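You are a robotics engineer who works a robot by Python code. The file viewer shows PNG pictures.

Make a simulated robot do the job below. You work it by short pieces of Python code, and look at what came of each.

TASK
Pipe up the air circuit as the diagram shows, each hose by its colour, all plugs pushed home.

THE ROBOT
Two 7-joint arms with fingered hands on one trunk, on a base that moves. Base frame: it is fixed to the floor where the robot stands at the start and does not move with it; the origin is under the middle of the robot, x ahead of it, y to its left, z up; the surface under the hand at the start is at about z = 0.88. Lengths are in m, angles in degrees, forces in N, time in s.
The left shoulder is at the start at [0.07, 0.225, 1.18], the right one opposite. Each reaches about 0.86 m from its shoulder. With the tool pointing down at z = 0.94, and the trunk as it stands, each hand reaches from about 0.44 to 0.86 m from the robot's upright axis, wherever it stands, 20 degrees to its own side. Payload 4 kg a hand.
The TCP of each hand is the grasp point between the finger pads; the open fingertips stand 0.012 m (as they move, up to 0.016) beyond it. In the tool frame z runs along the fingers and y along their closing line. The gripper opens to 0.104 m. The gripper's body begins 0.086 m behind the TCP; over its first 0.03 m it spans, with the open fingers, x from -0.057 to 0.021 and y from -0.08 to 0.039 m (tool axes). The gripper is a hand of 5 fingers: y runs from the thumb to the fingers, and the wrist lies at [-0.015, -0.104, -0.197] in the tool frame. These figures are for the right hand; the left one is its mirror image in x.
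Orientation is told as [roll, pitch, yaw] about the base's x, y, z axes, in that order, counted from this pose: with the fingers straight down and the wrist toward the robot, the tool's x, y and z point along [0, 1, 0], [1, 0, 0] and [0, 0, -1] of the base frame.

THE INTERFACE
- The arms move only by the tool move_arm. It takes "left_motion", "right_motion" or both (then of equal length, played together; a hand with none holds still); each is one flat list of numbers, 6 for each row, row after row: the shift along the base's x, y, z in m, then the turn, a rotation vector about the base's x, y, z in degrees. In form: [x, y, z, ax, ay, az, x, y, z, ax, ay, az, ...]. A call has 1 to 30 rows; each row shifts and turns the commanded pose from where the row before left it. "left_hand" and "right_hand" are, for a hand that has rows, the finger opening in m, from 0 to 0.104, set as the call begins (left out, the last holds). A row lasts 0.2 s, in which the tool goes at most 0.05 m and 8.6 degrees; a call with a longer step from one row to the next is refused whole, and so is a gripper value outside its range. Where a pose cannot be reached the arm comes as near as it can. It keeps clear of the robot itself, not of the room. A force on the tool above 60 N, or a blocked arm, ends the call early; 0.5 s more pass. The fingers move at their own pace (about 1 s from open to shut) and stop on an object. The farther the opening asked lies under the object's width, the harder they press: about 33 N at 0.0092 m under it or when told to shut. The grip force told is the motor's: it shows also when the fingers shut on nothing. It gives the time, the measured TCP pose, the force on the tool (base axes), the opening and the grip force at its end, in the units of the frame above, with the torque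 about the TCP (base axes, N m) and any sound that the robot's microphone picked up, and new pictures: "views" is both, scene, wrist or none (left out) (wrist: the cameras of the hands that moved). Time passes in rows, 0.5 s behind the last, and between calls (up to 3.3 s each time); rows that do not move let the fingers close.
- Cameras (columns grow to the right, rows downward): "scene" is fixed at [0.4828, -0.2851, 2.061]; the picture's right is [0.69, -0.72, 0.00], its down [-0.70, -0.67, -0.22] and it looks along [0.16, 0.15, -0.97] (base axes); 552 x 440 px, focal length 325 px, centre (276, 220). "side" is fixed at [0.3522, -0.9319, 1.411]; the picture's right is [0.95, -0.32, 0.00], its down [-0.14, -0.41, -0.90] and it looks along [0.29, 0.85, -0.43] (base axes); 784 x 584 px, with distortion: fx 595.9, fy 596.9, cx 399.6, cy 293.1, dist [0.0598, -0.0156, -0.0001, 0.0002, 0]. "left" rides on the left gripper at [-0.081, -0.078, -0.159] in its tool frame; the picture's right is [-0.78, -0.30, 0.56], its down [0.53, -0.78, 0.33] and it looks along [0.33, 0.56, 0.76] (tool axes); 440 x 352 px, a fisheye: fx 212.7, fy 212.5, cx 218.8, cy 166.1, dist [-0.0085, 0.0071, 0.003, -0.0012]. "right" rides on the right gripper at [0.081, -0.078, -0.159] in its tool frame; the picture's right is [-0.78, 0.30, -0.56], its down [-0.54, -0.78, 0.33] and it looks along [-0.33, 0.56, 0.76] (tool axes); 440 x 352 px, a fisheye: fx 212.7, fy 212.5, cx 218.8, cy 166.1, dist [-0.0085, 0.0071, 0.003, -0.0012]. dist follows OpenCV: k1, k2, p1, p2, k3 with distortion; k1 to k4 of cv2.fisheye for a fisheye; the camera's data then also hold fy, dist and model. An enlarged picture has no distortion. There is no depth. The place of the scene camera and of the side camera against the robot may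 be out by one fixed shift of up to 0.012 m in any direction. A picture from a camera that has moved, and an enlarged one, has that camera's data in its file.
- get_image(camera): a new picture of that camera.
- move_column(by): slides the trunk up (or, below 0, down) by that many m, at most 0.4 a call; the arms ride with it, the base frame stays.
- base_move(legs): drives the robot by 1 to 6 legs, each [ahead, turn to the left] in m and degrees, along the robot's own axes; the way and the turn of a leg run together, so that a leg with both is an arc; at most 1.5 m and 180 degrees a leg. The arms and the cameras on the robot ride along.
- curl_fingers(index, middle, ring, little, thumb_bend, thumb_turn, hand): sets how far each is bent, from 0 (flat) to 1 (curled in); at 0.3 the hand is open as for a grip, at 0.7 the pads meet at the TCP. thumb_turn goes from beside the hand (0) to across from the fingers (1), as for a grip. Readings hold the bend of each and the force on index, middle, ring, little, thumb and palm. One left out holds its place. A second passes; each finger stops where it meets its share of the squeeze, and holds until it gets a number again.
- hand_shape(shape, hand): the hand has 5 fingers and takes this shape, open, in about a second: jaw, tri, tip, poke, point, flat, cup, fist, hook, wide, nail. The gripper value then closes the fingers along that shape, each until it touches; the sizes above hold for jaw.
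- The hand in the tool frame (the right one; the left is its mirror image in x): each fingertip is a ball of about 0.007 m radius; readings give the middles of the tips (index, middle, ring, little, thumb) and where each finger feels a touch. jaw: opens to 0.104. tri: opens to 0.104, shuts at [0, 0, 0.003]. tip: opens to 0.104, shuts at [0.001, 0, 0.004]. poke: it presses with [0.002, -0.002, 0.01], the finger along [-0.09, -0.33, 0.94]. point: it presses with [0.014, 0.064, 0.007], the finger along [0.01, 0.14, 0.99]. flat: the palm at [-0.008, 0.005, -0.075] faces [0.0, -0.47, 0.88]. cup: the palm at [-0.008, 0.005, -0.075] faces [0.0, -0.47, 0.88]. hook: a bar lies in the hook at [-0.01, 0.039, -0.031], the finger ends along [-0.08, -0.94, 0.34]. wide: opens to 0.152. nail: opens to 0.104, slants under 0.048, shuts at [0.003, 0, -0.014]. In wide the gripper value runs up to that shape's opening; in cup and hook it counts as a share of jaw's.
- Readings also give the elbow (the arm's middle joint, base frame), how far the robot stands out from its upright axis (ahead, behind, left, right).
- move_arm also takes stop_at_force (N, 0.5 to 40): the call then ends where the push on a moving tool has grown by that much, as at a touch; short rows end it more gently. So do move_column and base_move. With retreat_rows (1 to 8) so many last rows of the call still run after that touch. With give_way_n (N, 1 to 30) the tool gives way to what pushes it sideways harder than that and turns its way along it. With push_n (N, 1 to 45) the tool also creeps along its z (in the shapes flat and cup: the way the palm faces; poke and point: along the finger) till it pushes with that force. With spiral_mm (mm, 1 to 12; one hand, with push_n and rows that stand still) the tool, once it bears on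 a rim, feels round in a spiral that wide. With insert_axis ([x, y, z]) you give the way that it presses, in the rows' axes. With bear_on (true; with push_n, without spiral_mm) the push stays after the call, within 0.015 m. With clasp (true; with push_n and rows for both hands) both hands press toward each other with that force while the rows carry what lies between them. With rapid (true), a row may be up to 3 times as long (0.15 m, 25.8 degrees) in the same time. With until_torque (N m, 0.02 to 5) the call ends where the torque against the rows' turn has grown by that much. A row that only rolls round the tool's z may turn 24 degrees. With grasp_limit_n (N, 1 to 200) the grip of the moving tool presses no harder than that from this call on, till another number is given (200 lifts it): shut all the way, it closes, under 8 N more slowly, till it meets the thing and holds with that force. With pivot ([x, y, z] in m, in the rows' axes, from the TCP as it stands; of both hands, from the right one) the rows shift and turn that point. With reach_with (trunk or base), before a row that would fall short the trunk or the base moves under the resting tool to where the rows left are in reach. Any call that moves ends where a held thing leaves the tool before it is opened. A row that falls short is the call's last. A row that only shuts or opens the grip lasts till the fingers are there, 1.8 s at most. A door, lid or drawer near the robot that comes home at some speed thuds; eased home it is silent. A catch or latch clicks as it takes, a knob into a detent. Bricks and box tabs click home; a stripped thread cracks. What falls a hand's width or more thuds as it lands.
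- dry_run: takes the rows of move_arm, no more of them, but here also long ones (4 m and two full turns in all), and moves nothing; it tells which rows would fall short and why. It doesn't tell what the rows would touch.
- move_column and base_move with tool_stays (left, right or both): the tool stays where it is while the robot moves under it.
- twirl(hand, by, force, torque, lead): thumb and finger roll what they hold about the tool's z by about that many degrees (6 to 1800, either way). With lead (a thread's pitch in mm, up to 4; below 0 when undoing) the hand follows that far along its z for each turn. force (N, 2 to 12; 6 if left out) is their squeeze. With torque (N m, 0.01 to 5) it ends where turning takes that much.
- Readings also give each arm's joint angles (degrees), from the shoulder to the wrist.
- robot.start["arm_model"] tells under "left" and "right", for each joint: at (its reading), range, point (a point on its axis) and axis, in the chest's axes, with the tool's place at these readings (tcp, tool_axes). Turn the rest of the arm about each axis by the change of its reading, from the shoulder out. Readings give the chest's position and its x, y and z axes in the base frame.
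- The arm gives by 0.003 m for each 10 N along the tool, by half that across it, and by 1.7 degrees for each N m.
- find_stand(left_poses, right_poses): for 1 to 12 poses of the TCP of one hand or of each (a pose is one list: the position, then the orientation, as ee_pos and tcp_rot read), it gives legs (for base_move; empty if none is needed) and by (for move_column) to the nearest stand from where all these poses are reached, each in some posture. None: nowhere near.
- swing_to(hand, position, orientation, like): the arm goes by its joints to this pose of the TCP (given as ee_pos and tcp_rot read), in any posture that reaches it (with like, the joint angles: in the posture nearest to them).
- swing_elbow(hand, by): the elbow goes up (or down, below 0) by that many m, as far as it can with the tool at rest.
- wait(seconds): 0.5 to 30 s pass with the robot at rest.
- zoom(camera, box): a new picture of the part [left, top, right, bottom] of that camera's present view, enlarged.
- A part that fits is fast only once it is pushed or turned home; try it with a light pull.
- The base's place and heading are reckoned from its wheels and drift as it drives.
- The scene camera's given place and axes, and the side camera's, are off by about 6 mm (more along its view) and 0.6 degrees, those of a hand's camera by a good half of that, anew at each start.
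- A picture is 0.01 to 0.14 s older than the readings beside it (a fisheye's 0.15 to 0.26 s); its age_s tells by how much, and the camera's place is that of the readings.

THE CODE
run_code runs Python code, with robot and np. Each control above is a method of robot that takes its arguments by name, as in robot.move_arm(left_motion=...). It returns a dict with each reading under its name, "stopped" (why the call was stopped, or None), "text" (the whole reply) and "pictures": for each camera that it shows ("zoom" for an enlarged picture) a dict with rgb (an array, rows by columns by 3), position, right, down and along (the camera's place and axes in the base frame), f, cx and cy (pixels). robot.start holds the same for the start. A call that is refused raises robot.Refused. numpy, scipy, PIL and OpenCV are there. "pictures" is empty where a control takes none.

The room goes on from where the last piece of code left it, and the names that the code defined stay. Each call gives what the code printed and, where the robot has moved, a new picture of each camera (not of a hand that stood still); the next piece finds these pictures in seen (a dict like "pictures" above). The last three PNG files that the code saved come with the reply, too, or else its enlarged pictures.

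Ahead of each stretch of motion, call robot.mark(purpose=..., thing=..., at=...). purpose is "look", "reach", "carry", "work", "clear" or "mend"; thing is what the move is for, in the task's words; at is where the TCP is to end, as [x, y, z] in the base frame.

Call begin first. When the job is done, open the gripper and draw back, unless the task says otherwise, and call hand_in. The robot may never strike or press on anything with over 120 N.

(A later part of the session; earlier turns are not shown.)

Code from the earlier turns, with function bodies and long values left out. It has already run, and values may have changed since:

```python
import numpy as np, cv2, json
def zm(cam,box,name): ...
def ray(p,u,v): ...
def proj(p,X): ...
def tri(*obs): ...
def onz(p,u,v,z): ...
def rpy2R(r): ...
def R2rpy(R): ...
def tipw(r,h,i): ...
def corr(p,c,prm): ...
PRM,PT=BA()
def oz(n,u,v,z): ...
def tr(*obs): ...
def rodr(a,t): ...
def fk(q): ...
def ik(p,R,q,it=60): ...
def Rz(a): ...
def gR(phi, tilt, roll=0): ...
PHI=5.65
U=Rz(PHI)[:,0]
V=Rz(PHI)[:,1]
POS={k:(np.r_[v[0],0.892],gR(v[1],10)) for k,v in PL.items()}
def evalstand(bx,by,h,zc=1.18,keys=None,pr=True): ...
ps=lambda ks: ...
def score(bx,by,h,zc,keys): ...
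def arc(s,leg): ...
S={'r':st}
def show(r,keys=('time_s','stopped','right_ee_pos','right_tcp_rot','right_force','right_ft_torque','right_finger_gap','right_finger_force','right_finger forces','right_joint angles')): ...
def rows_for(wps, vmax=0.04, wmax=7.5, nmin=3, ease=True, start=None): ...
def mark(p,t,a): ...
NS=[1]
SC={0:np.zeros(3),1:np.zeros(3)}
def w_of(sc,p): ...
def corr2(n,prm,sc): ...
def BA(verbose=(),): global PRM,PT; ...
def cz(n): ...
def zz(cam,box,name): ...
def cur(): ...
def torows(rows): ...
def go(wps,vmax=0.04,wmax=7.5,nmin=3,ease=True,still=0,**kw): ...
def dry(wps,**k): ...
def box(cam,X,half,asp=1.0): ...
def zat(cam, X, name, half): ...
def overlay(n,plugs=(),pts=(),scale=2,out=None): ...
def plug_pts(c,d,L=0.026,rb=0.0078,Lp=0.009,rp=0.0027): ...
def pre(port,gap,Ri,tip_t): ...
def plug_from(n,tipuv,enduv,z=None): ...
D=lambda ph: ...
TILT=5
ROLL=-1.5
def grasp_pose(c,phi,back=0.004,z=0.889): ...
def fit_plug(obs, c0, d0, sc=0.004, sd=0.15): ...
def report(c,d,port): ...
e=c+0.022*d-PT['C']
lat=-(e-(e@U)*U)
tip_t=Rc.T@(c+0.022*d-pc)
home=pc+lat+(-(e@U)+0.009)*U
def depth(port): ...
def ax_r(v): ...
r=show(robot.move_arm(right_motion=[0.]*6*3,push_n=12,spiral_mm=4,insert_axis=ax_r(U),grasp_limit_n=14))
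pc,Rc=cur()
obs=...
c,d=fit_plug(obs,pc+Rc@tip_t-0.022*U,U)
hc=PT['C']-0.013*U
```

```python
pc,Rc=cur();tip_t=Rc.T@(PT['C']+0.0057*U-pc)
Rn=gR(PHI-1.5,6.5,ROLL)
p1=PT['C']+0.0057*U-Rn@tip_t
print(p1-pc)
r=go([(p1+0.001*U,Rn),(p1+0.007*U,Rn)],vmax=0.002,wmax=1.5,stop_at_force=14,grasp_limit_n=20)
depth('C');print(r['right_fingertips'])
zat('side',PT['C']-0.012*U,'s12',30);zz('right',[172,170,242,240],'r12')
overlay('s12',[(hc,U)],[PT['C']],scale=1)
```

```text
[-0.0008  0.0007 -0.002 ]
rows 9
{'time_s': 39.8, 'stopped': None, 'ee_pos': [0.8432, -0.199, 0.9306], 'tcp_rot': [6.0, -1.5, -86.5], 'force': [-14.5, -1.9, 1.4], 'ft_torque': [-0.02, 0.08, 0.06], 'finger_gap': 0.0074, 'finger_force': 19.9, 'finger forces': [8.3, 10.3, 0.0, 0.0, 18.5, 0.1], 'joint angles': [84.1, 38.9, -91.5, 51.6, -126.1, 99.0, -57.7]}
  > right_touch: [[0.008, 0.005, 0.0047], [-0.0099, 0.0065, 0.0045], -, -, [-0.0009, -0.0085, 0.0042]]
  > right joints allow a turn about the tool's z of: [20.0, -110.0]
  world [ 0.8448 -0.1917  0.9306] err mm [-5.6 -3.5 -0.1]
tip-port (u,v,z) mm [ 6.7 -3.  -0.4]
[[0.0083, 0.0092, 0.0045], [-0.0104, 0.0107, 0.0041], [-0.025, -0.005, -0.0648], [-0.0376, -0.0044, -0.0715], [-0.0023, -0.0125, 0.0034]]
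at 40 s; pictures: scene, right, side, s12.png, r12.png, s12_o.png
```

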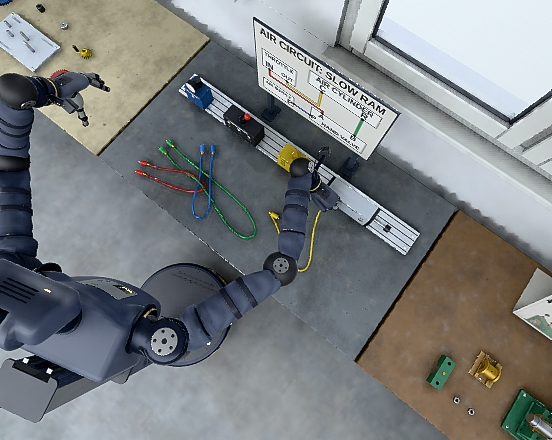

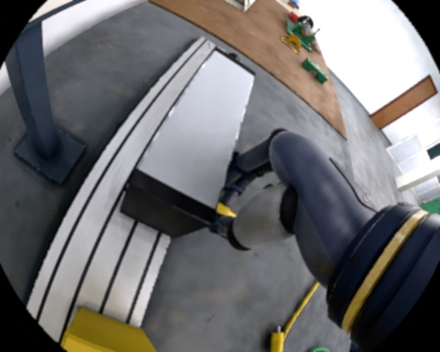

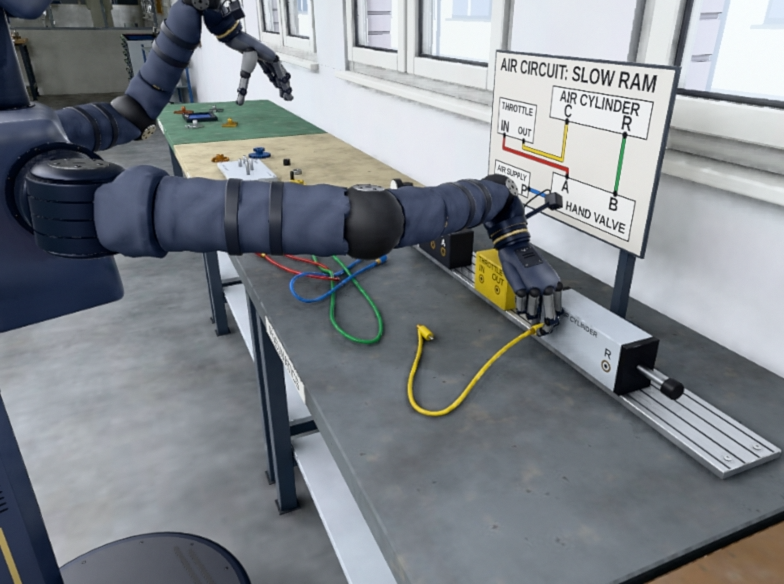

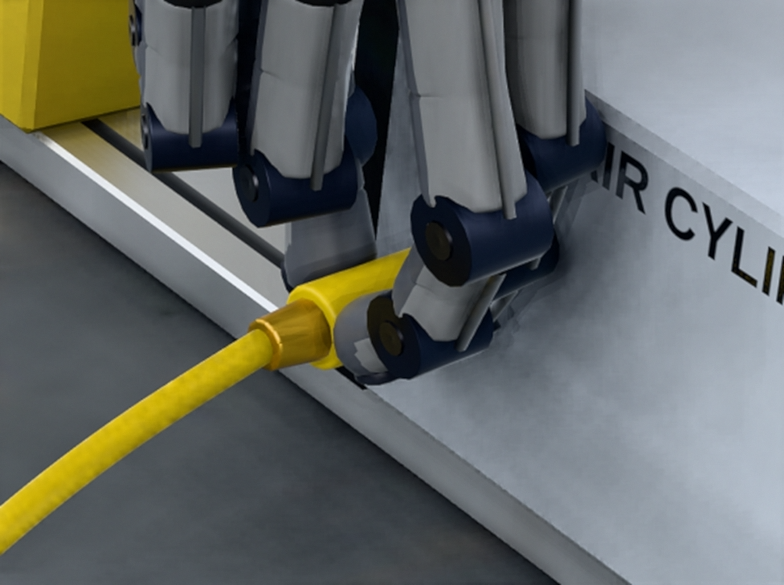

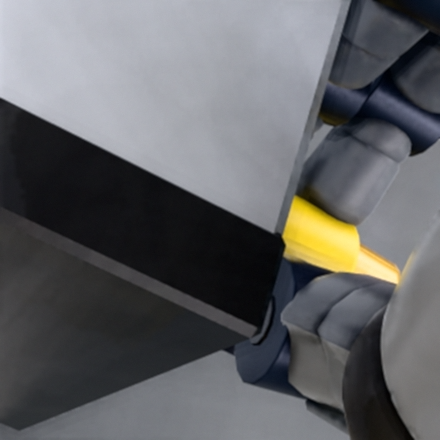

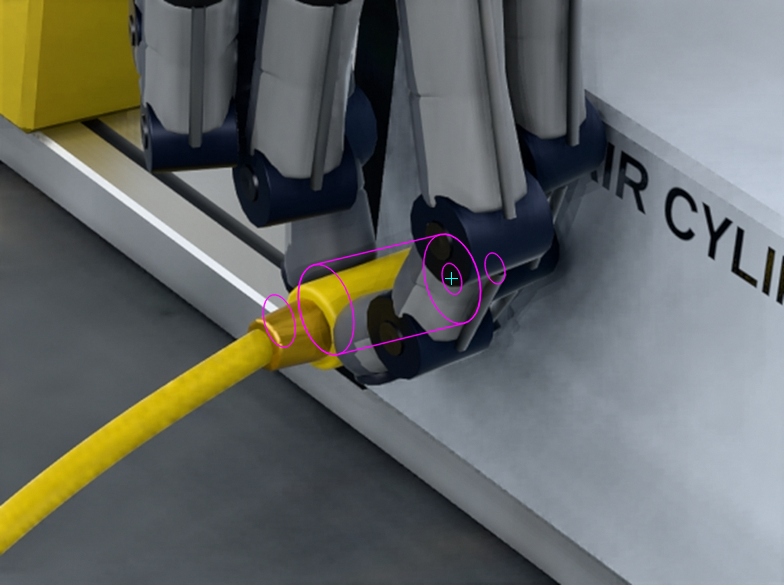

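```python
pc,Rc=cur()
obs=[('r12','sil',297,197),('r12','sil',354,226),
('s12','sil',310,283),('s12','sil',406,250),('s12','ax',263,343,-0.0225),('s12','ax',316,326,-0.013)]
c,d=fit_plug(obs,pc+Rc@tip_t-0.022*U,U,sc=0.003);report(c,d,'C')
e=c-0.013*d-PT['C'];print('rear',e@U,e@V,e[2])
overlay('r12',[(c,d)],[PT['C']]+[w_of(SC[1],tipw(S['r'],'right',i)) for i in (0,1,4)]);overlay('s12',[(c,d)],[PT['C']]+[w_of(SC[1],tipw(S['r'],'right',i)) for i in (0,1,4)],scale=2)
zat('scene',PT['C']-0.02*U,'t12',20)
print(S['r']['text'])
```

```text
res [-1.1 -0.6  0.4 -0.1 -0.4 -0.4  0.5 -1.3  0.3  1.4 -0.9 -0.1 -1.  -0.1
 -1.1]
tip-port (u,v,z) mm [ 3.1 -4.2  2.1] heading 6.5 pitch up 3.6 tool tip [ 0.0217 -0.0023  0.0066] tool d [ 0.9982 -0.0428  0.0414]
rear -0.031781302121203024 -0.0047166903288190475 -6.030487430785936e-05
time_s: 39.8
left_ee_pos: [0.5114, 0.4432, 1.2228]
left_tcp_rot: [0.0, -0.1, 21.7]
left_force: [-0.4, 0.0, -0.1]
left_ft_torque: [-0.01, 0.03, 0.03]
left_finger_gap: 0.1036
left_finger_force: 0.0
left_shape: jaw
left_bend: [0.3, 0.3, 0.3, 0.3, 0.3, 0.97]
left_finger forces: [0.0, 0.0, 0.0, 0.1, 0.1, 0.0]
left_fingertips: [[-0.0061, 0.0577, 0.0036], [0.011, 0.0591, 0.0034], [0.0276, 0.0598, 0.0002], [0.0429, 0.0569, -0.0186], [-0.0005, -0.0586, 0.0027]]
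left_joint angles: [85.7, 36.2, -37.9, 95.6, 57.1, -113.9, 37.0]
left_elbow: [0.2403, 0.5219, 1.1812]
right_ee_pos: [0.8432, -0.199, 0.9306]
right_tcp_rot: [6.0, -1.5, -86.5]
right_force: [-14.5, -1.9, 1.4]
right_ft_torque: [-0.02, 0.08, 0.06]
right_finger_gap: 0.0074
right_finger_force: 19.9
right_shape: tri
right_bend: [0.69, 0.67, 1.0, 1.0, 0.66, 1.0]
right_finger forces: [8.3, 10.3, 0.0, 0.0, 18.5, 0.1]
right_fingertips: [[0.0083, 0.0092, 0.0045], [-0.0104, 0.0107, 0.0041], [-0.025, -0.005, -0.0648], [-0.0376, -0.0044, -0.0715], [-0.0023, -0.0125, 0.0034]]
right_touch: [[0.008, 0.005, 0.0047], [-0.0099, 0.0065, 0.0045], -, -, [-0.0009, -0.0085, 0.0042]]
right_joint angles: [84.1, 38.9, -91.5, 51.6, -126.1, 99.0, -57.7]
right_elbow: [0.5411, -0.2468, 1.1574]
right joints allow a turn about the tool's z of: [20.0, -110.0]
trunk travel left (down, up): [-0.681, 0.259]
robot x, y, heading: [0.0682, 0.0145, 21.9]
stands out: [0.689, 0.27, 0.492, 0.528]
chest position: [0.0692, 0.0127, 1.1857]
chest axes: [[0.929, 0.3702, 0.0024], [-0.3702, 0.929, -0.0008], [-0.0025, -0.0001, 1.0]]
at 40 s; pictures: r12_o.png, s12_o.png, t12.png
```

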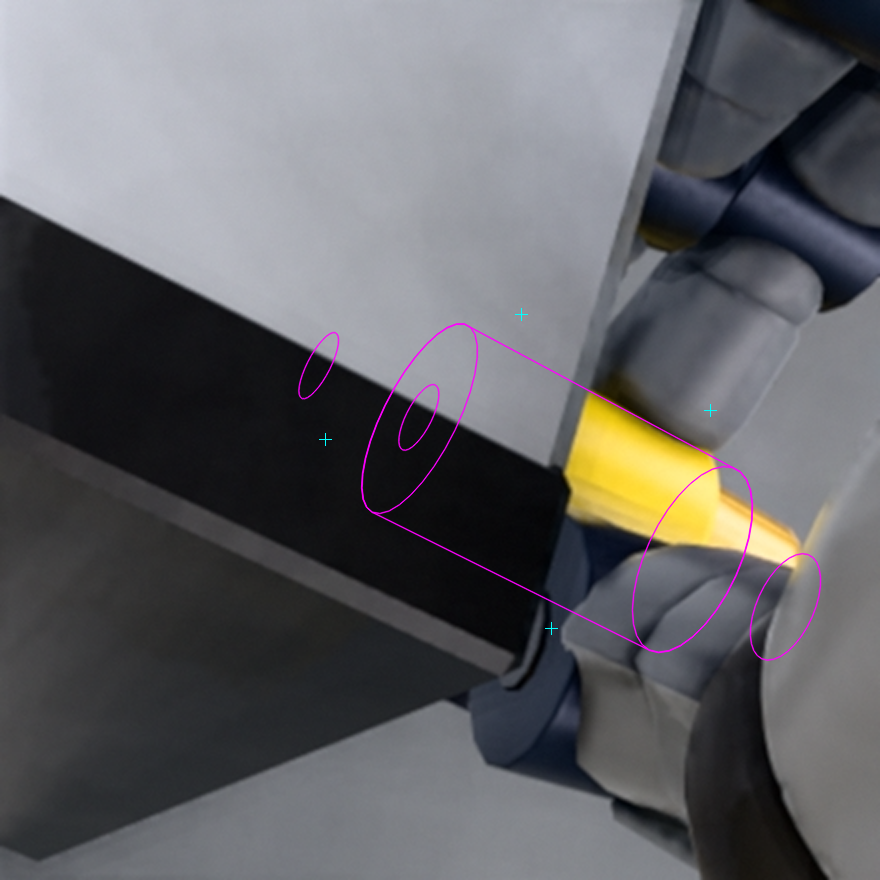

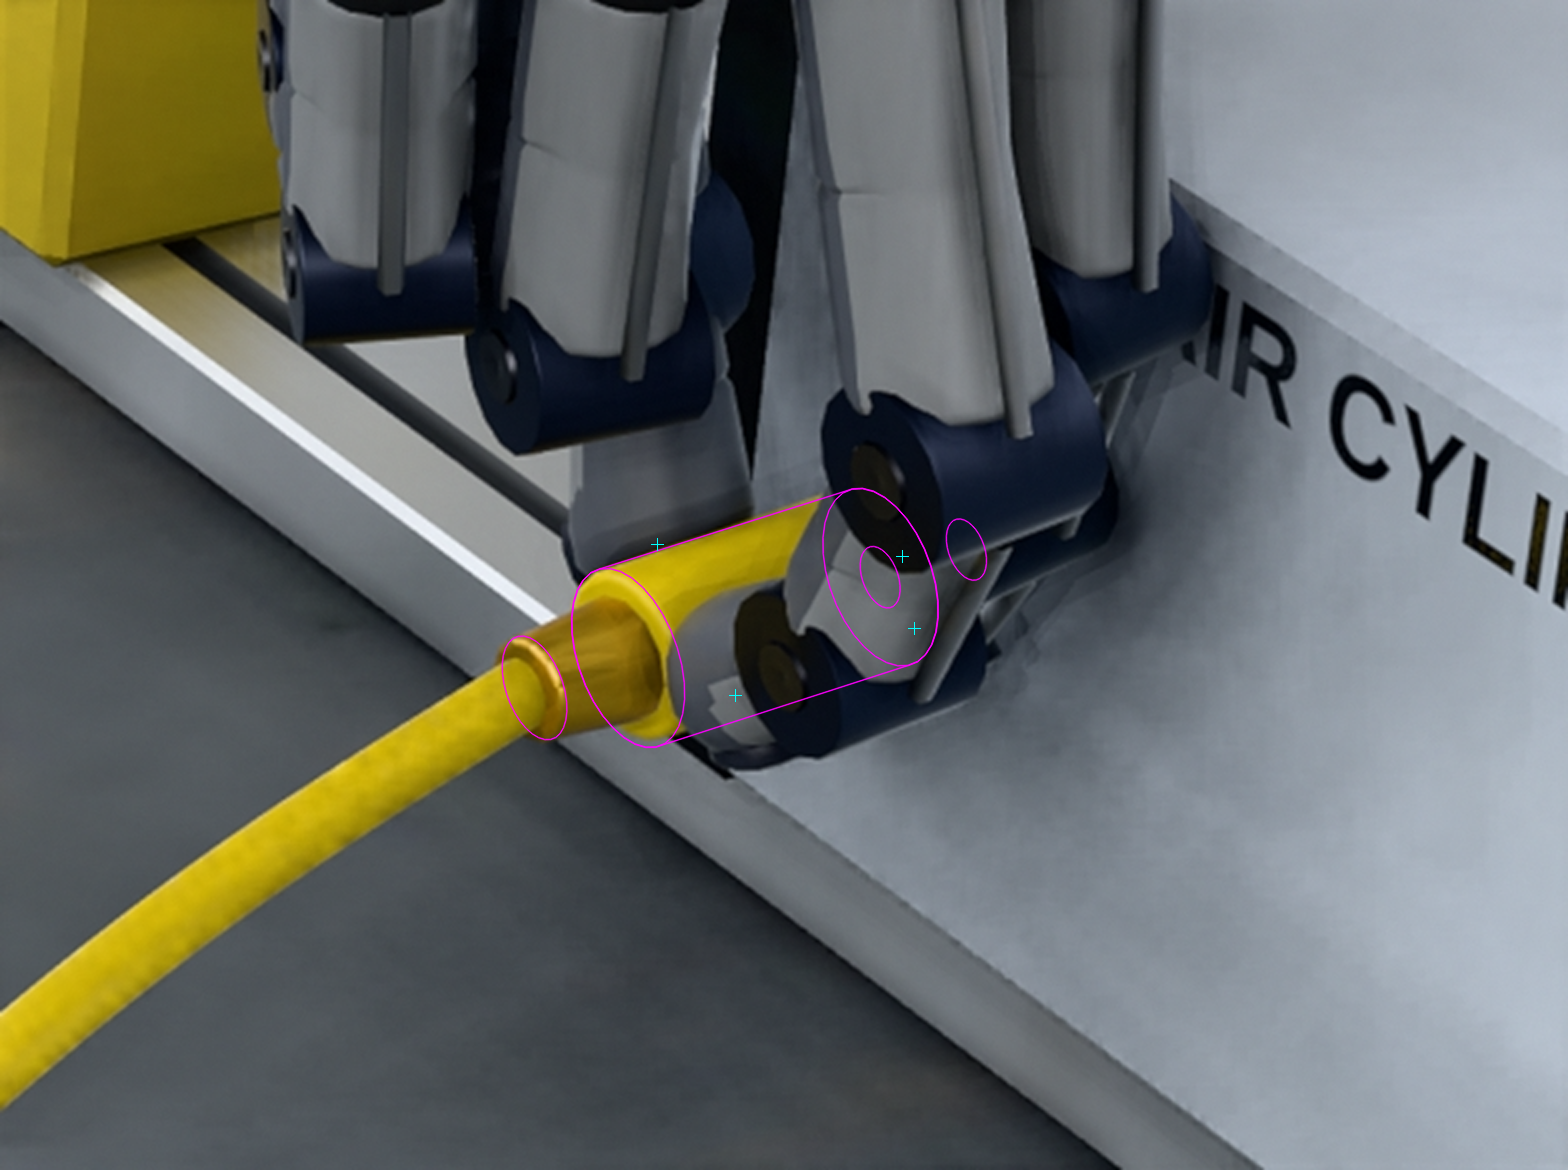

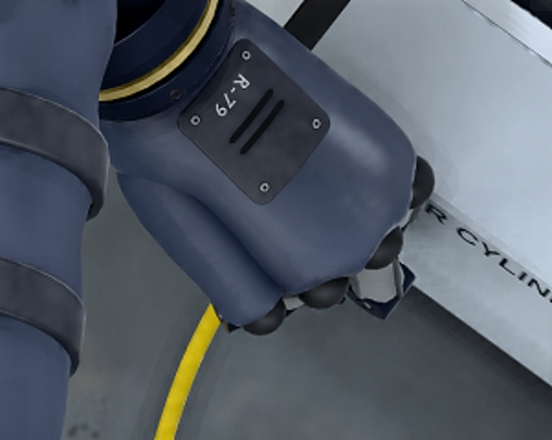

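```python
def nudge(du=0,dv=0,dz=0,rv=(0,0,0),n=3,still=0,**kw):
    sh=(du*U+dv*V+np.array([0,0,dz]))/1000
    rows=(list(sh/n)+list(np.array(rv,float)/n))*n
    r=show(robot.move_arm(right_motion=torows(rows)+[0.]*6*still,**kw));return r
r=nudge(dv=4.5,dz=1.0,rv=(0,0,1.5),n=4,still=2)
depth('C');print(r['right_fingertips'])
zat('side',PT['C']-0.012*U,'s13',30);zz('right',[172,170,242,240],'r13')
overlay('s13',[(hc,U)],[PT['C']],scale=1)
```

```text
{'time_s': 41.1, 'stopped': None, 'ee_pos': [0.8455, -0.1954, 0.9314], 'tcp_rot': [6.3, -1.9, -85.3], 'force': [-10.5, -3.4, 0.5], 'ft_torque': [-0.01, 0.06, -0.04], 'finger_gap': 0.0075, 'finger_force': 20.7, 'finger forces': [12.3, 9.1, 0.0, 0.1, 15.7, 0.0], 'joint angles': [84.3, 39.2, -91.8, 53.0, -126.5, 98.8, -57.8]}
  > right_mean force: [-11.12, -4.87, 1.71]
  > right_touch: [[0.0076, 0.0059, 0.0044], [-0.0112, 0.0051, 0.0046], -, -, [0.0003, -0.0077, 0.0036]]
  > right joints allow a turn about the tool's z of: [20.0, -110.0]
tip-port (u,v,z) mm [9.3 0.9 0.6]
[[0.0082, 0.0111, 0.0032], [-0.0112, 0.0104, 0.0045], [-0.025, -0.005, -0.0648], [-0.0376, -0.0044, -0.0715], [0.0004, -0.0126, 0.0032]]
at 41 s; pictures: scene, side, s13.png, r13.png, s13_o.png
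```

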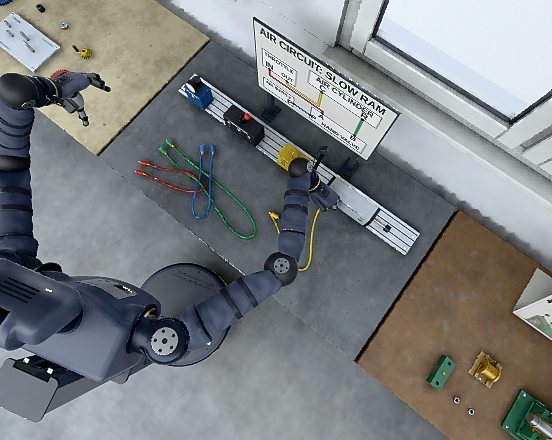

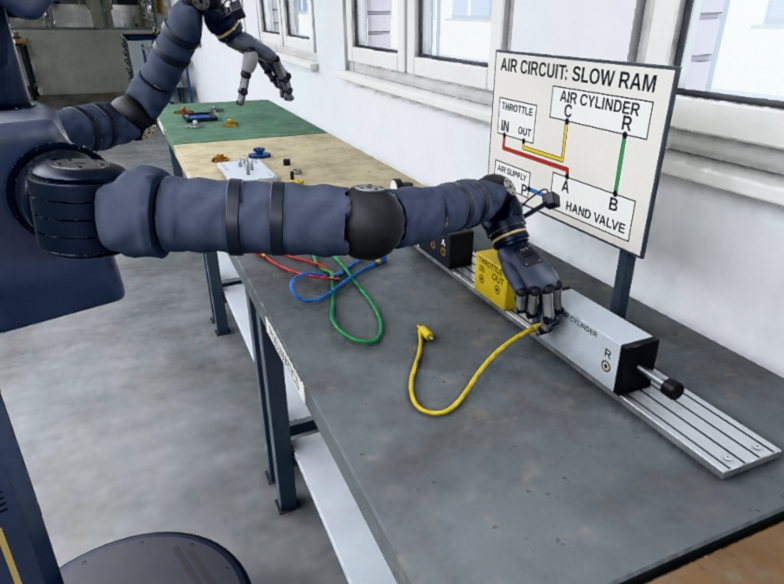

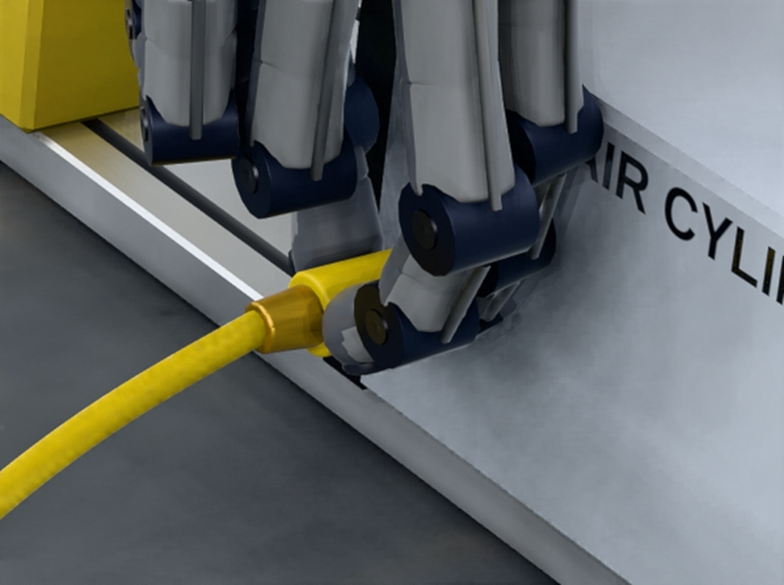

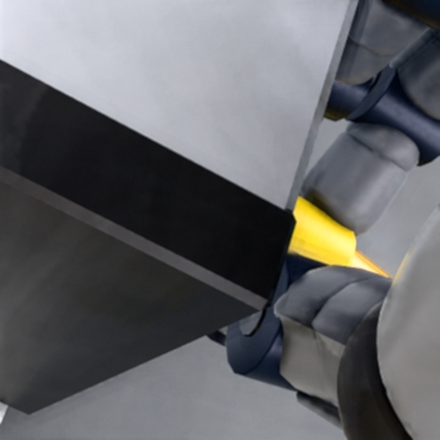

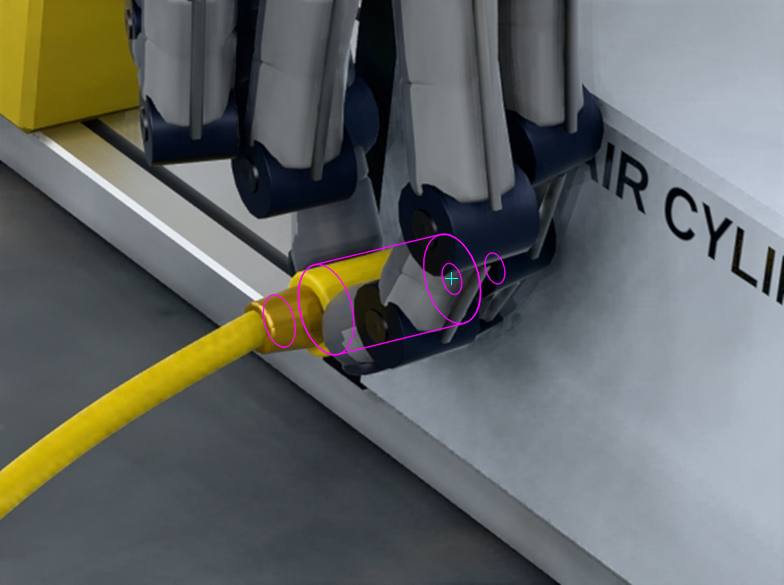

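```python
r=nudge(du=4,dv=-1.0,dz=1.5,n=4,still=2)
depth('C');print(r['right_fingertips'])
zat('side',PT['C']-0.012*U,'s14',30);zz('right',[172,170,242,240],'r14')
overlay('s14',[(hc,U)],[PT['C']],scale=1)
```

```text
{'time_s': 42.4, 'stopped': None, 'ee_pos': [0.8471, -0.1964, 0.931], 'tcp_rot': [6.3, -1.9, -85.5], 'force': [-18.1, -4.1, -0.7], 'ft_torque': [0.0, -0.12, -0.26], 'finger_gap': 0.0065, 'finger_force': 20.2, 'finger forces': [23.1, 9.9, 0.0, 0.0, 17.2, 0.1], 'joint angles': [84.3, 38.6, -91.8, 51.6, -126.4, 98.5, -58.3]}
  > right_mean force: [-19.18, -3.64, -1.2]
  > right_touch: [[0.0093, 0.0073, 0.0054], [-0.0085, 0.0063, 0.006], -, -, [-0.0007, -0.0079, 0.0049]]
  > right joints allow a turn about the tool's z of: [20.0, -110.0]
  > heard: snap
tip-port (u,v,z) mm [10.8 -0.4  0.2]
[[0.0078, 0.0101, 0.004], [-0.0085, 0.0097, 0.0045], [-0.025, -0.005, -0.0648], [-0.0376, -0.0044, -0.0715], [-0.0018, -0.012, 0.0025]]
at 42 s; pictures: scene, side, s14.png, r14.png, s14_o.png
```

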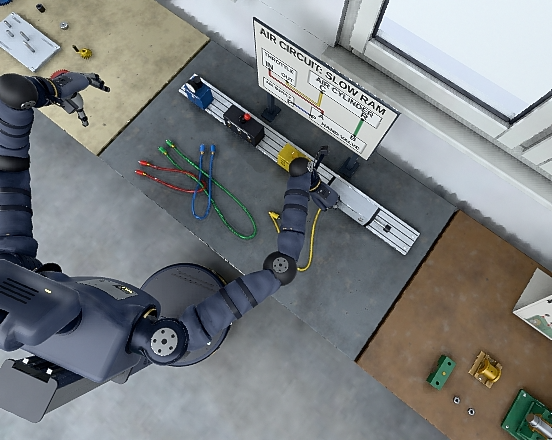

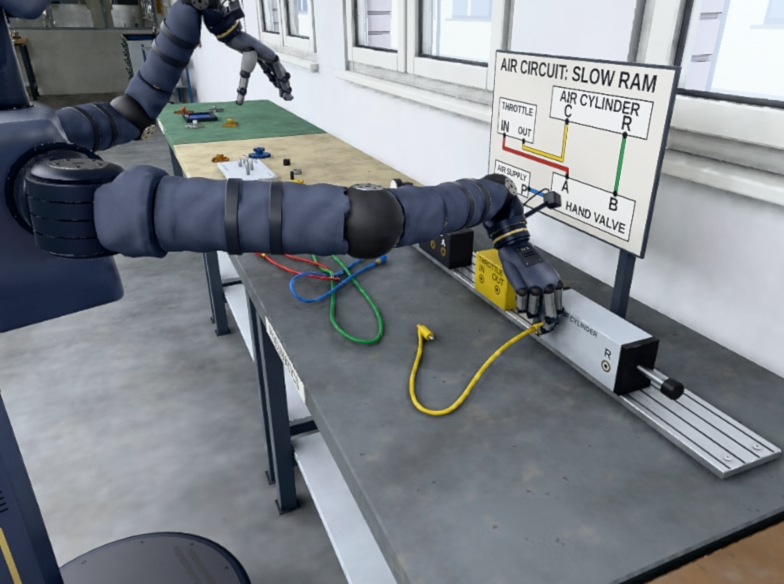

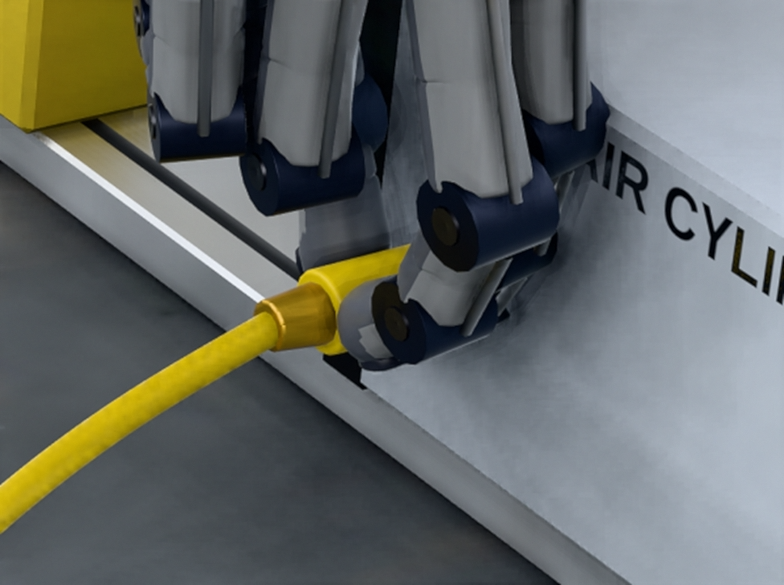

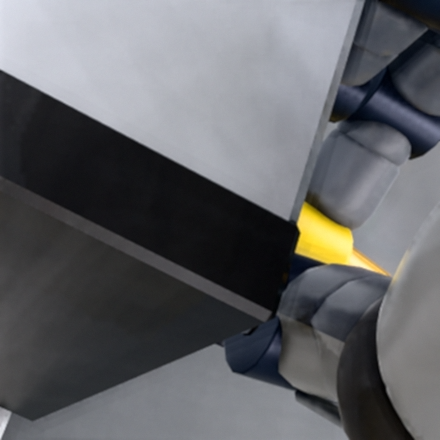

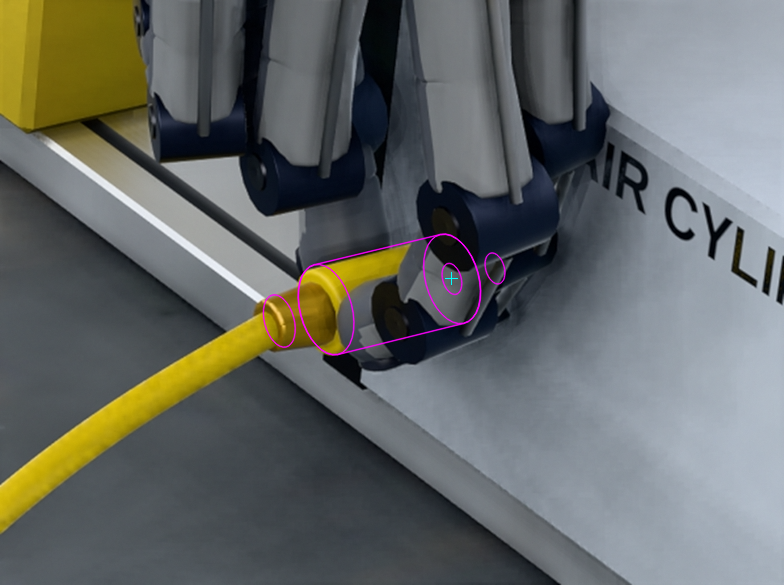

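```python
mark('work','yellow hose plug in port C: light pull',cur()[0]-0.003*U)
r=nudge(du=-10,dv=-4,n=3,still=2)
depth('C');print(r['right_fingertips'])
pc,Rc=cur();e=pc-PT['C'];print(e@U,e@V,e[2])
zat('side',PT['C']-0.012*U,'s15',30);zz('right',[172,170,242,240],'r15')
overlay('s15',[(hc,U)],[PT['C']],scale=1)
overlay('r15',[(hc,U)],[PT['C']]+[w_of(SC[1],tipw(r,'right',i)) for i in (0,1,4)])
zz('side',[390,308,460,361],'s15y')
```

```text
{'time_s': 43.5, 'stopped': None, 'ee_pos': [0.845, -0.1968, 0.9314], 'tcp_rot': [6.6, -1.6, -84.8], 'force': [2.7, 0.3, 0.1], 'ft_torque': [-0.03, -0.06, -0.05], 'finger_gap': 0.0061, 'finger_force': 20.2, 'finger forces': [13.3, 8.4, 0.0, 0.0, 17.1, 0.0], 'joint angles': [84.4, 40.8, -91.6, 55.5, -126.4, 98.8, -57.2]}
  > right_mean force: [1.49, 0.19, 0.56]
  > right_touch: [[0.0093, 0.0062, 0.0054], [-0.0092, 0.0064, 0.0046], -, -, [-0.0002, -0.0075, 0.0051]]
  > right joints allow a turn about the tool's z of: [30.0, -110.0]
tip-port (u,v,z) mm [ 8.7 -0.2  0.7]
[[0.0094, 0.0108, 0.0044], [-0.0085, 0.0097, 0.0045], [-0.025, -0.005, -0.0648], [-0.0376, -0.0044, -0.0715], [0.0021, -0.0132, 0.0035]]
-0.017177037104998637 -0.003716399444509638 0.0073132690504965625
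at 44 s; pictures: scene, left, side, s15_o.png, r15_o.png, s15y.png
```

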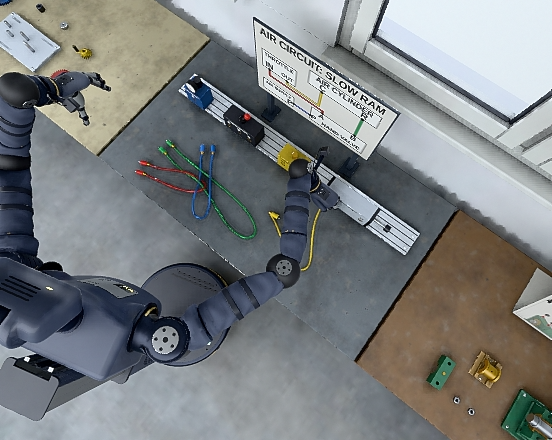

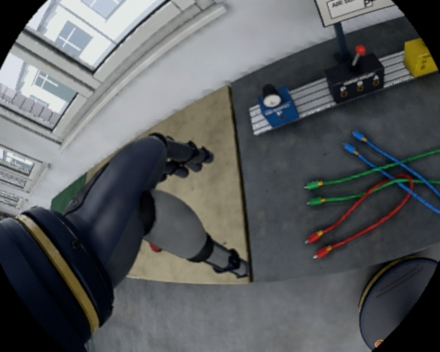

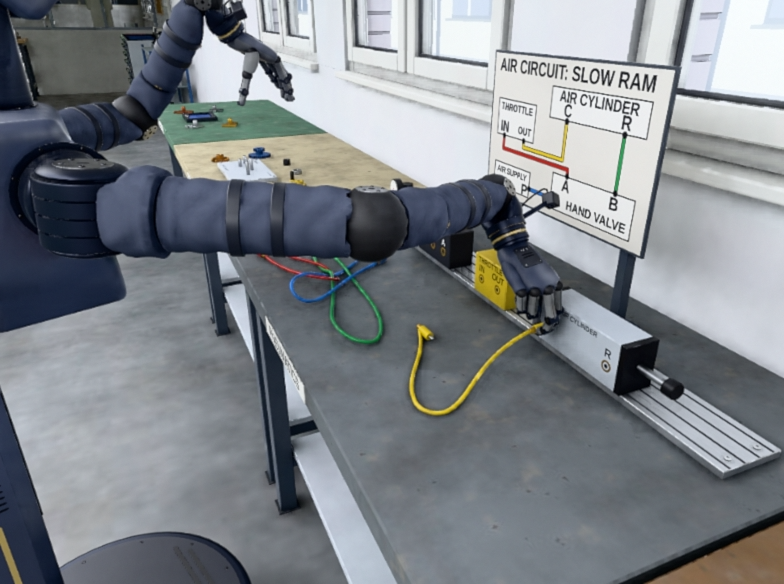

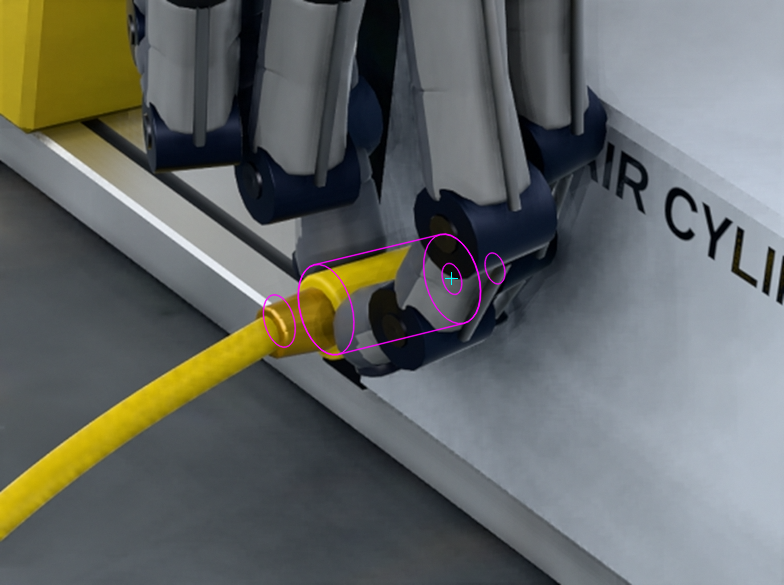

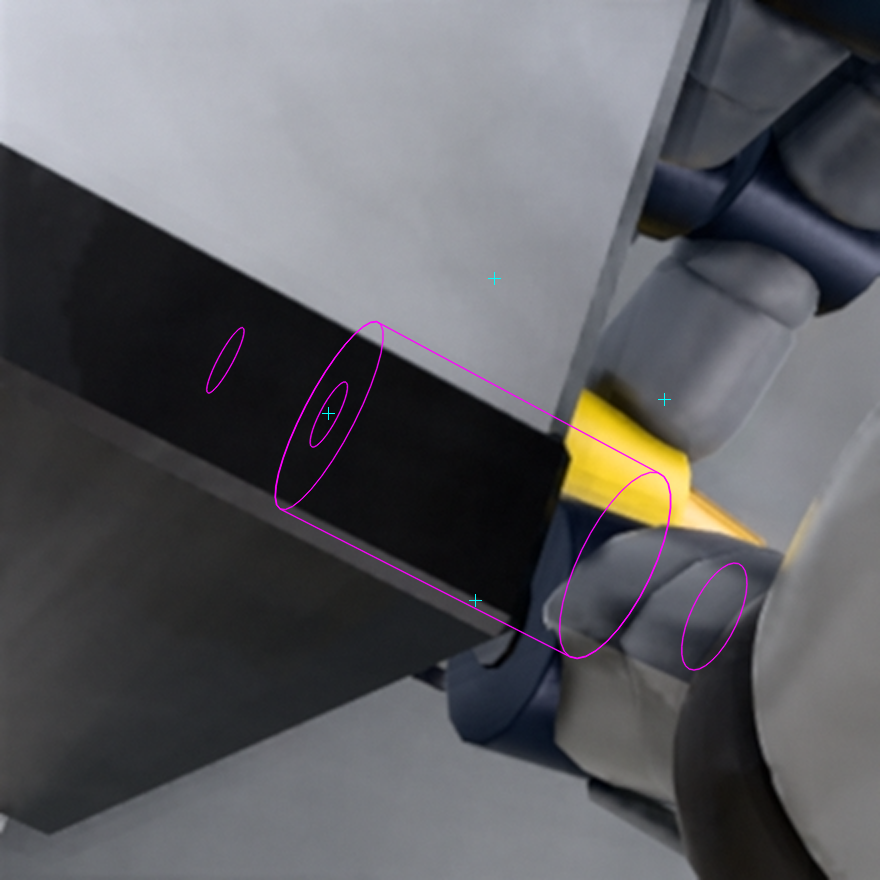

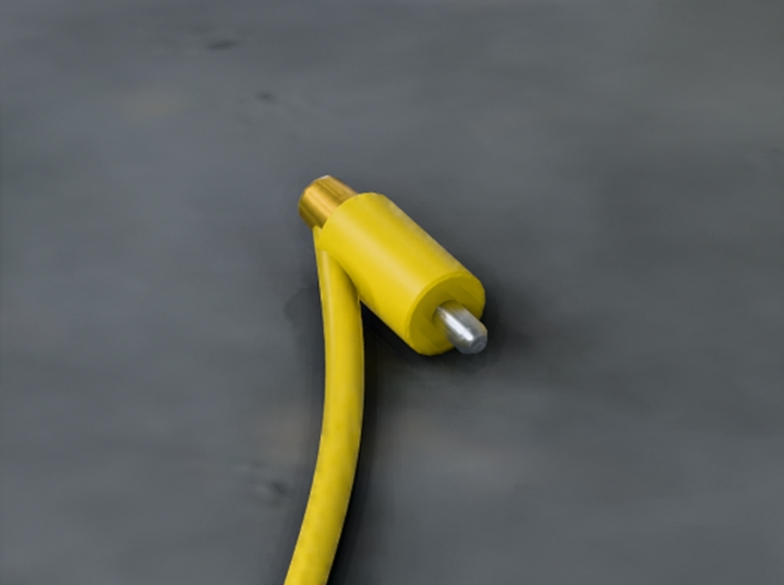

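```python
y1=plug_from('s15y',(473,338),(319,199))
overlay('s15y',[(y1[0],D(y1[1]))],scale=1)
zat('scene',y1[0],'t15y',18);overlay('t15y',[(y1[0],D(y1[1]))],scale=1)
p,R=grasp_pose(*y1,z=0.892)
r=S['r'];ca=np.array(r['chest axes']);h=np.degrees(np.arctan2(ca[0][1],ca[0][0]))
for dz in (0,0.08,0.15):
  for dphi in (0,15):
    POS['x']=grasp_pose(y1[0],y1[1]+dphi,z=0.892);print(dz,dphi,end=' ');evalstand(*r['chest position'][:2],h,zc=1.18+dz,keys=['x'])
pc,Rc=cur()
dry([(pc-0.03*U+[0,0,0.04],Rc),(p+[0,0,0.06],R),(p,R)])
```

```text
plug [ 0.6853 -0.0796  0.8882] phi -81.9 len 0.0507
0 0 x 853.9 1 [  73.   14.  -44.    3.  -72.  114. -171.] elbow [ 0.54 -0.11  1.1 ] d 0.641
0 15 x 0.0 6 [  91.   30. -114.   56.  -65.  109.   24.] elbow [ 0.55 -0.2   1.18] d 0.584
0.08 0 x 886.3 1 [  70.   13.  -52.    3.  -79.  114. -171.] elbow [ 0.53 -0.11  1.16] d 0.641
0.08 15 x 0.0 9 [  79.   27. -107.   47.  -74.  106.   20.] elbow [ 0.55 -0.18  1.2 ] d 0.602
0.15 0 x 907.1 1 [  67.   11.  -58.    3.  -84.  114. -171.] elbow [ 0.52 -0.1   1.21] d 0.641
0.15 15 x 0.0 11 [ 69.  20. -97.  32. -85. 104.  13.] elbow [ 0.53 -0.15  1.21] d 0.626
rows 17
every row is in reach
right fingertips at the last pose, as now bent (base frame): [[0.674, -0.092, 0.889], [0.671, -0.074, 0.888], [0.685, -0.051, 0.955], [0.683, -0.038, 0.96], [0.695, -0.081, 0.889]]
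at 44 s; pictures: scene, side, s15y_o.png, t15y.png, t15y_o.png
```

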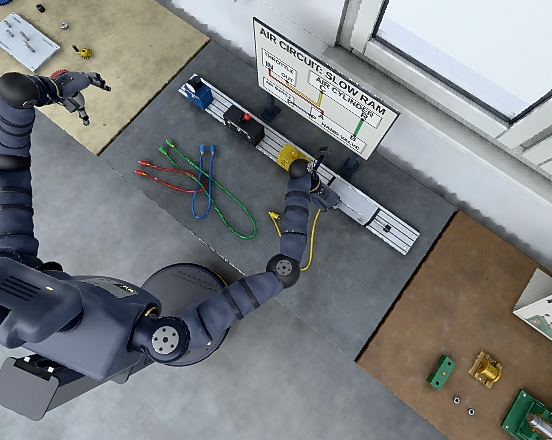

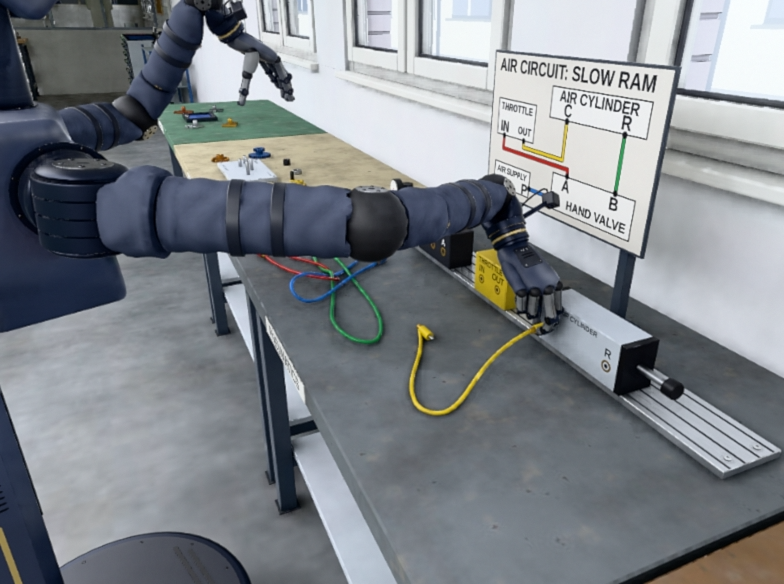

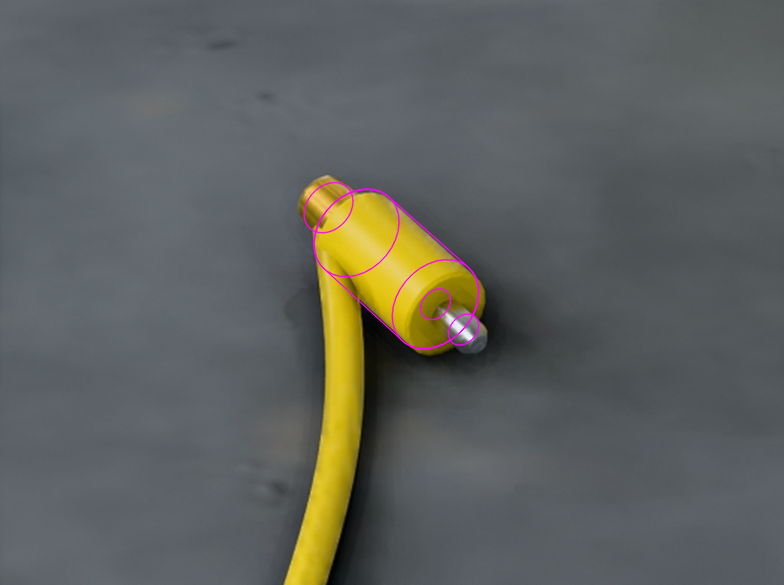

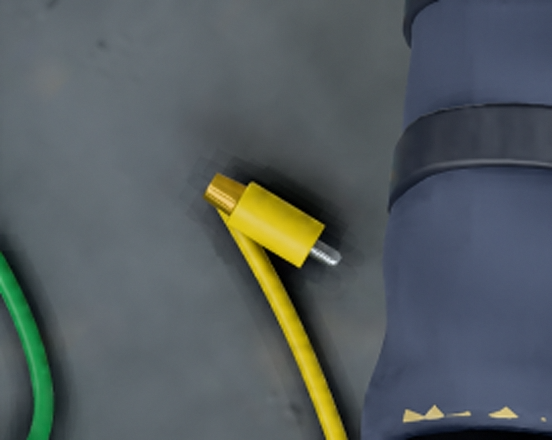

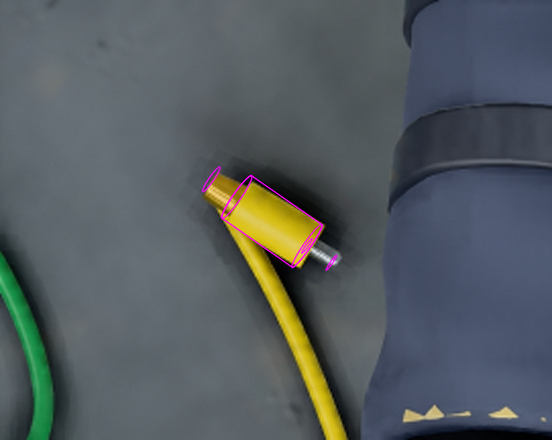

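```python
T,e1=tr(('t15y',339,260),('s15y',473,338));Q,e2=tr(('t15y',211,186),('s15y',319,199));print(T,e1,Q,e2)
th=np.degrees(np.arctan2(*(T-Q)[1::-1]));print(th)
hp=[oz('t15y',u,v,0.8835) for u,v in [(250,255),(290,320),(320,385),(338,438)]]
for X in hp: print(X,np.linalg.norm((X-Q)[:2]).round(3),np.degrees(np.arctan2(*(X-Q)[1::-1])).round(1))
Rs=gR(0,TILT,ROLL);thumb_t=np.array([0,-0.037,0.003])
def thumb_at(r_,a,z=0.8945): 
    p=Q+r_*D(a)-Rs@thumb_t;p[2]=z;return p
s0=thumb_at(0.052,th-15)
pc,Rc=cur()
mark('clear','yellow hose plug in port C',pc-0.03*U+[0,0,0.02])
r=show(robot.move_arm(right_motion=[0.]*6,right_hand=0.03))
mark('mend','yellow hose loose plug: turn it round',s0)
r=go([(pc-0.025*U+[0,0,0.025],Rc),((pc+s0)/2*[1,1,0]+[0,0,0.955],Rs),(s0+[0,0,0.028],Rs)],vmax=0.035,right_hand=0.06)
print(r['right_fingertips'])
zat('right',Q+0.03*D(th),'r16',45);zat('side',Q+0.03*D(th),'s16',35);zat('side',PT['C']-0.012*U,'s16c',30)
overlay('r16',[((T+Q)/2,T-Q)],[w_of(SC[1],tipw(r,'right',i)) for i in (0,1,4)]+[np.r_[w_of(SC[1],tipw(r,'right',4))[:2],0.888]])
```

```text
[ 0.6903 -0.1022  0.8868] [0.5, 0.5] [ 0.6799 -0.0594  0.8912] [0.1, 0.1]
-76.3576540039202
[ 0.674  -0.0814  0.8835] 0.023 -105.0
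[ 0.6678 -0.104   0.8835] 0.046 -105.2
[ 0.6596 -0.1243  0.8835] 0.068 -107.4
[ 0.6516 -0.1393  0.8835] 0.085 -109.5
{'time_s': 45.0, 'stopped': None, 'ee_pos': [0.8436, -0.1975, 0.9302], 'tcp_rot': [6.3, -1.3, -84.8], 'force': [0.1, -0.8, -0.3], 'ft_torque': [0.02, 0.04, 0.02], 'finger_gap': 0.0289, 'finger_force': 0.1, 'finger forces': [0.1, 0.1, 0.0, 0.1, 0.1, 0.0], 'joint angles': [84.4, 40.8, -91.6, 55.6, -126.3, 98.8, -57.3]}
  > right_mean force: [1.0, -0.04, 0.32]
  > right joints allow a turn about the tool's z of: [30.0, -110.0]
rows 8
{'time_s': 47.0, 'stopped': None, 'ee_pos': [0.6769, -0.154, 0.9249], 'tcp_rot': [5.3, -1.8, -90.3], 'force': [0.5, -0.1, 0.4], 'ft_torque': [0.01, -0.02, 0.02], 'finger_gap': 0.0573, 'finger_force': 0.0, 'finger forces': [0.0, 0.0, 0.0, 0.0, 0.0, 0.1], 'joint angles': [99.6, 50.1, -114.7, 98.7, -104.3, 106.9, -19.4]}
  > right joints allow a turn about the tool's z of: [210.0, -130.0]
  world [ 0.6782 -0.1481  0.9249] err mm [-0.2  0.2  2.4]
[[0.0099, 0.0369, 0.0034], [-0.0083, 0.0373, 0.004], [-0.0253, -0.0073, -0.0552], [-0.0362, -0.0075, -0.0626], [0.0005, -0.037, 0.0029]]
at 47 s; pictures: scene, right, side, s16.png, s16c.png, r16_o.png
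```

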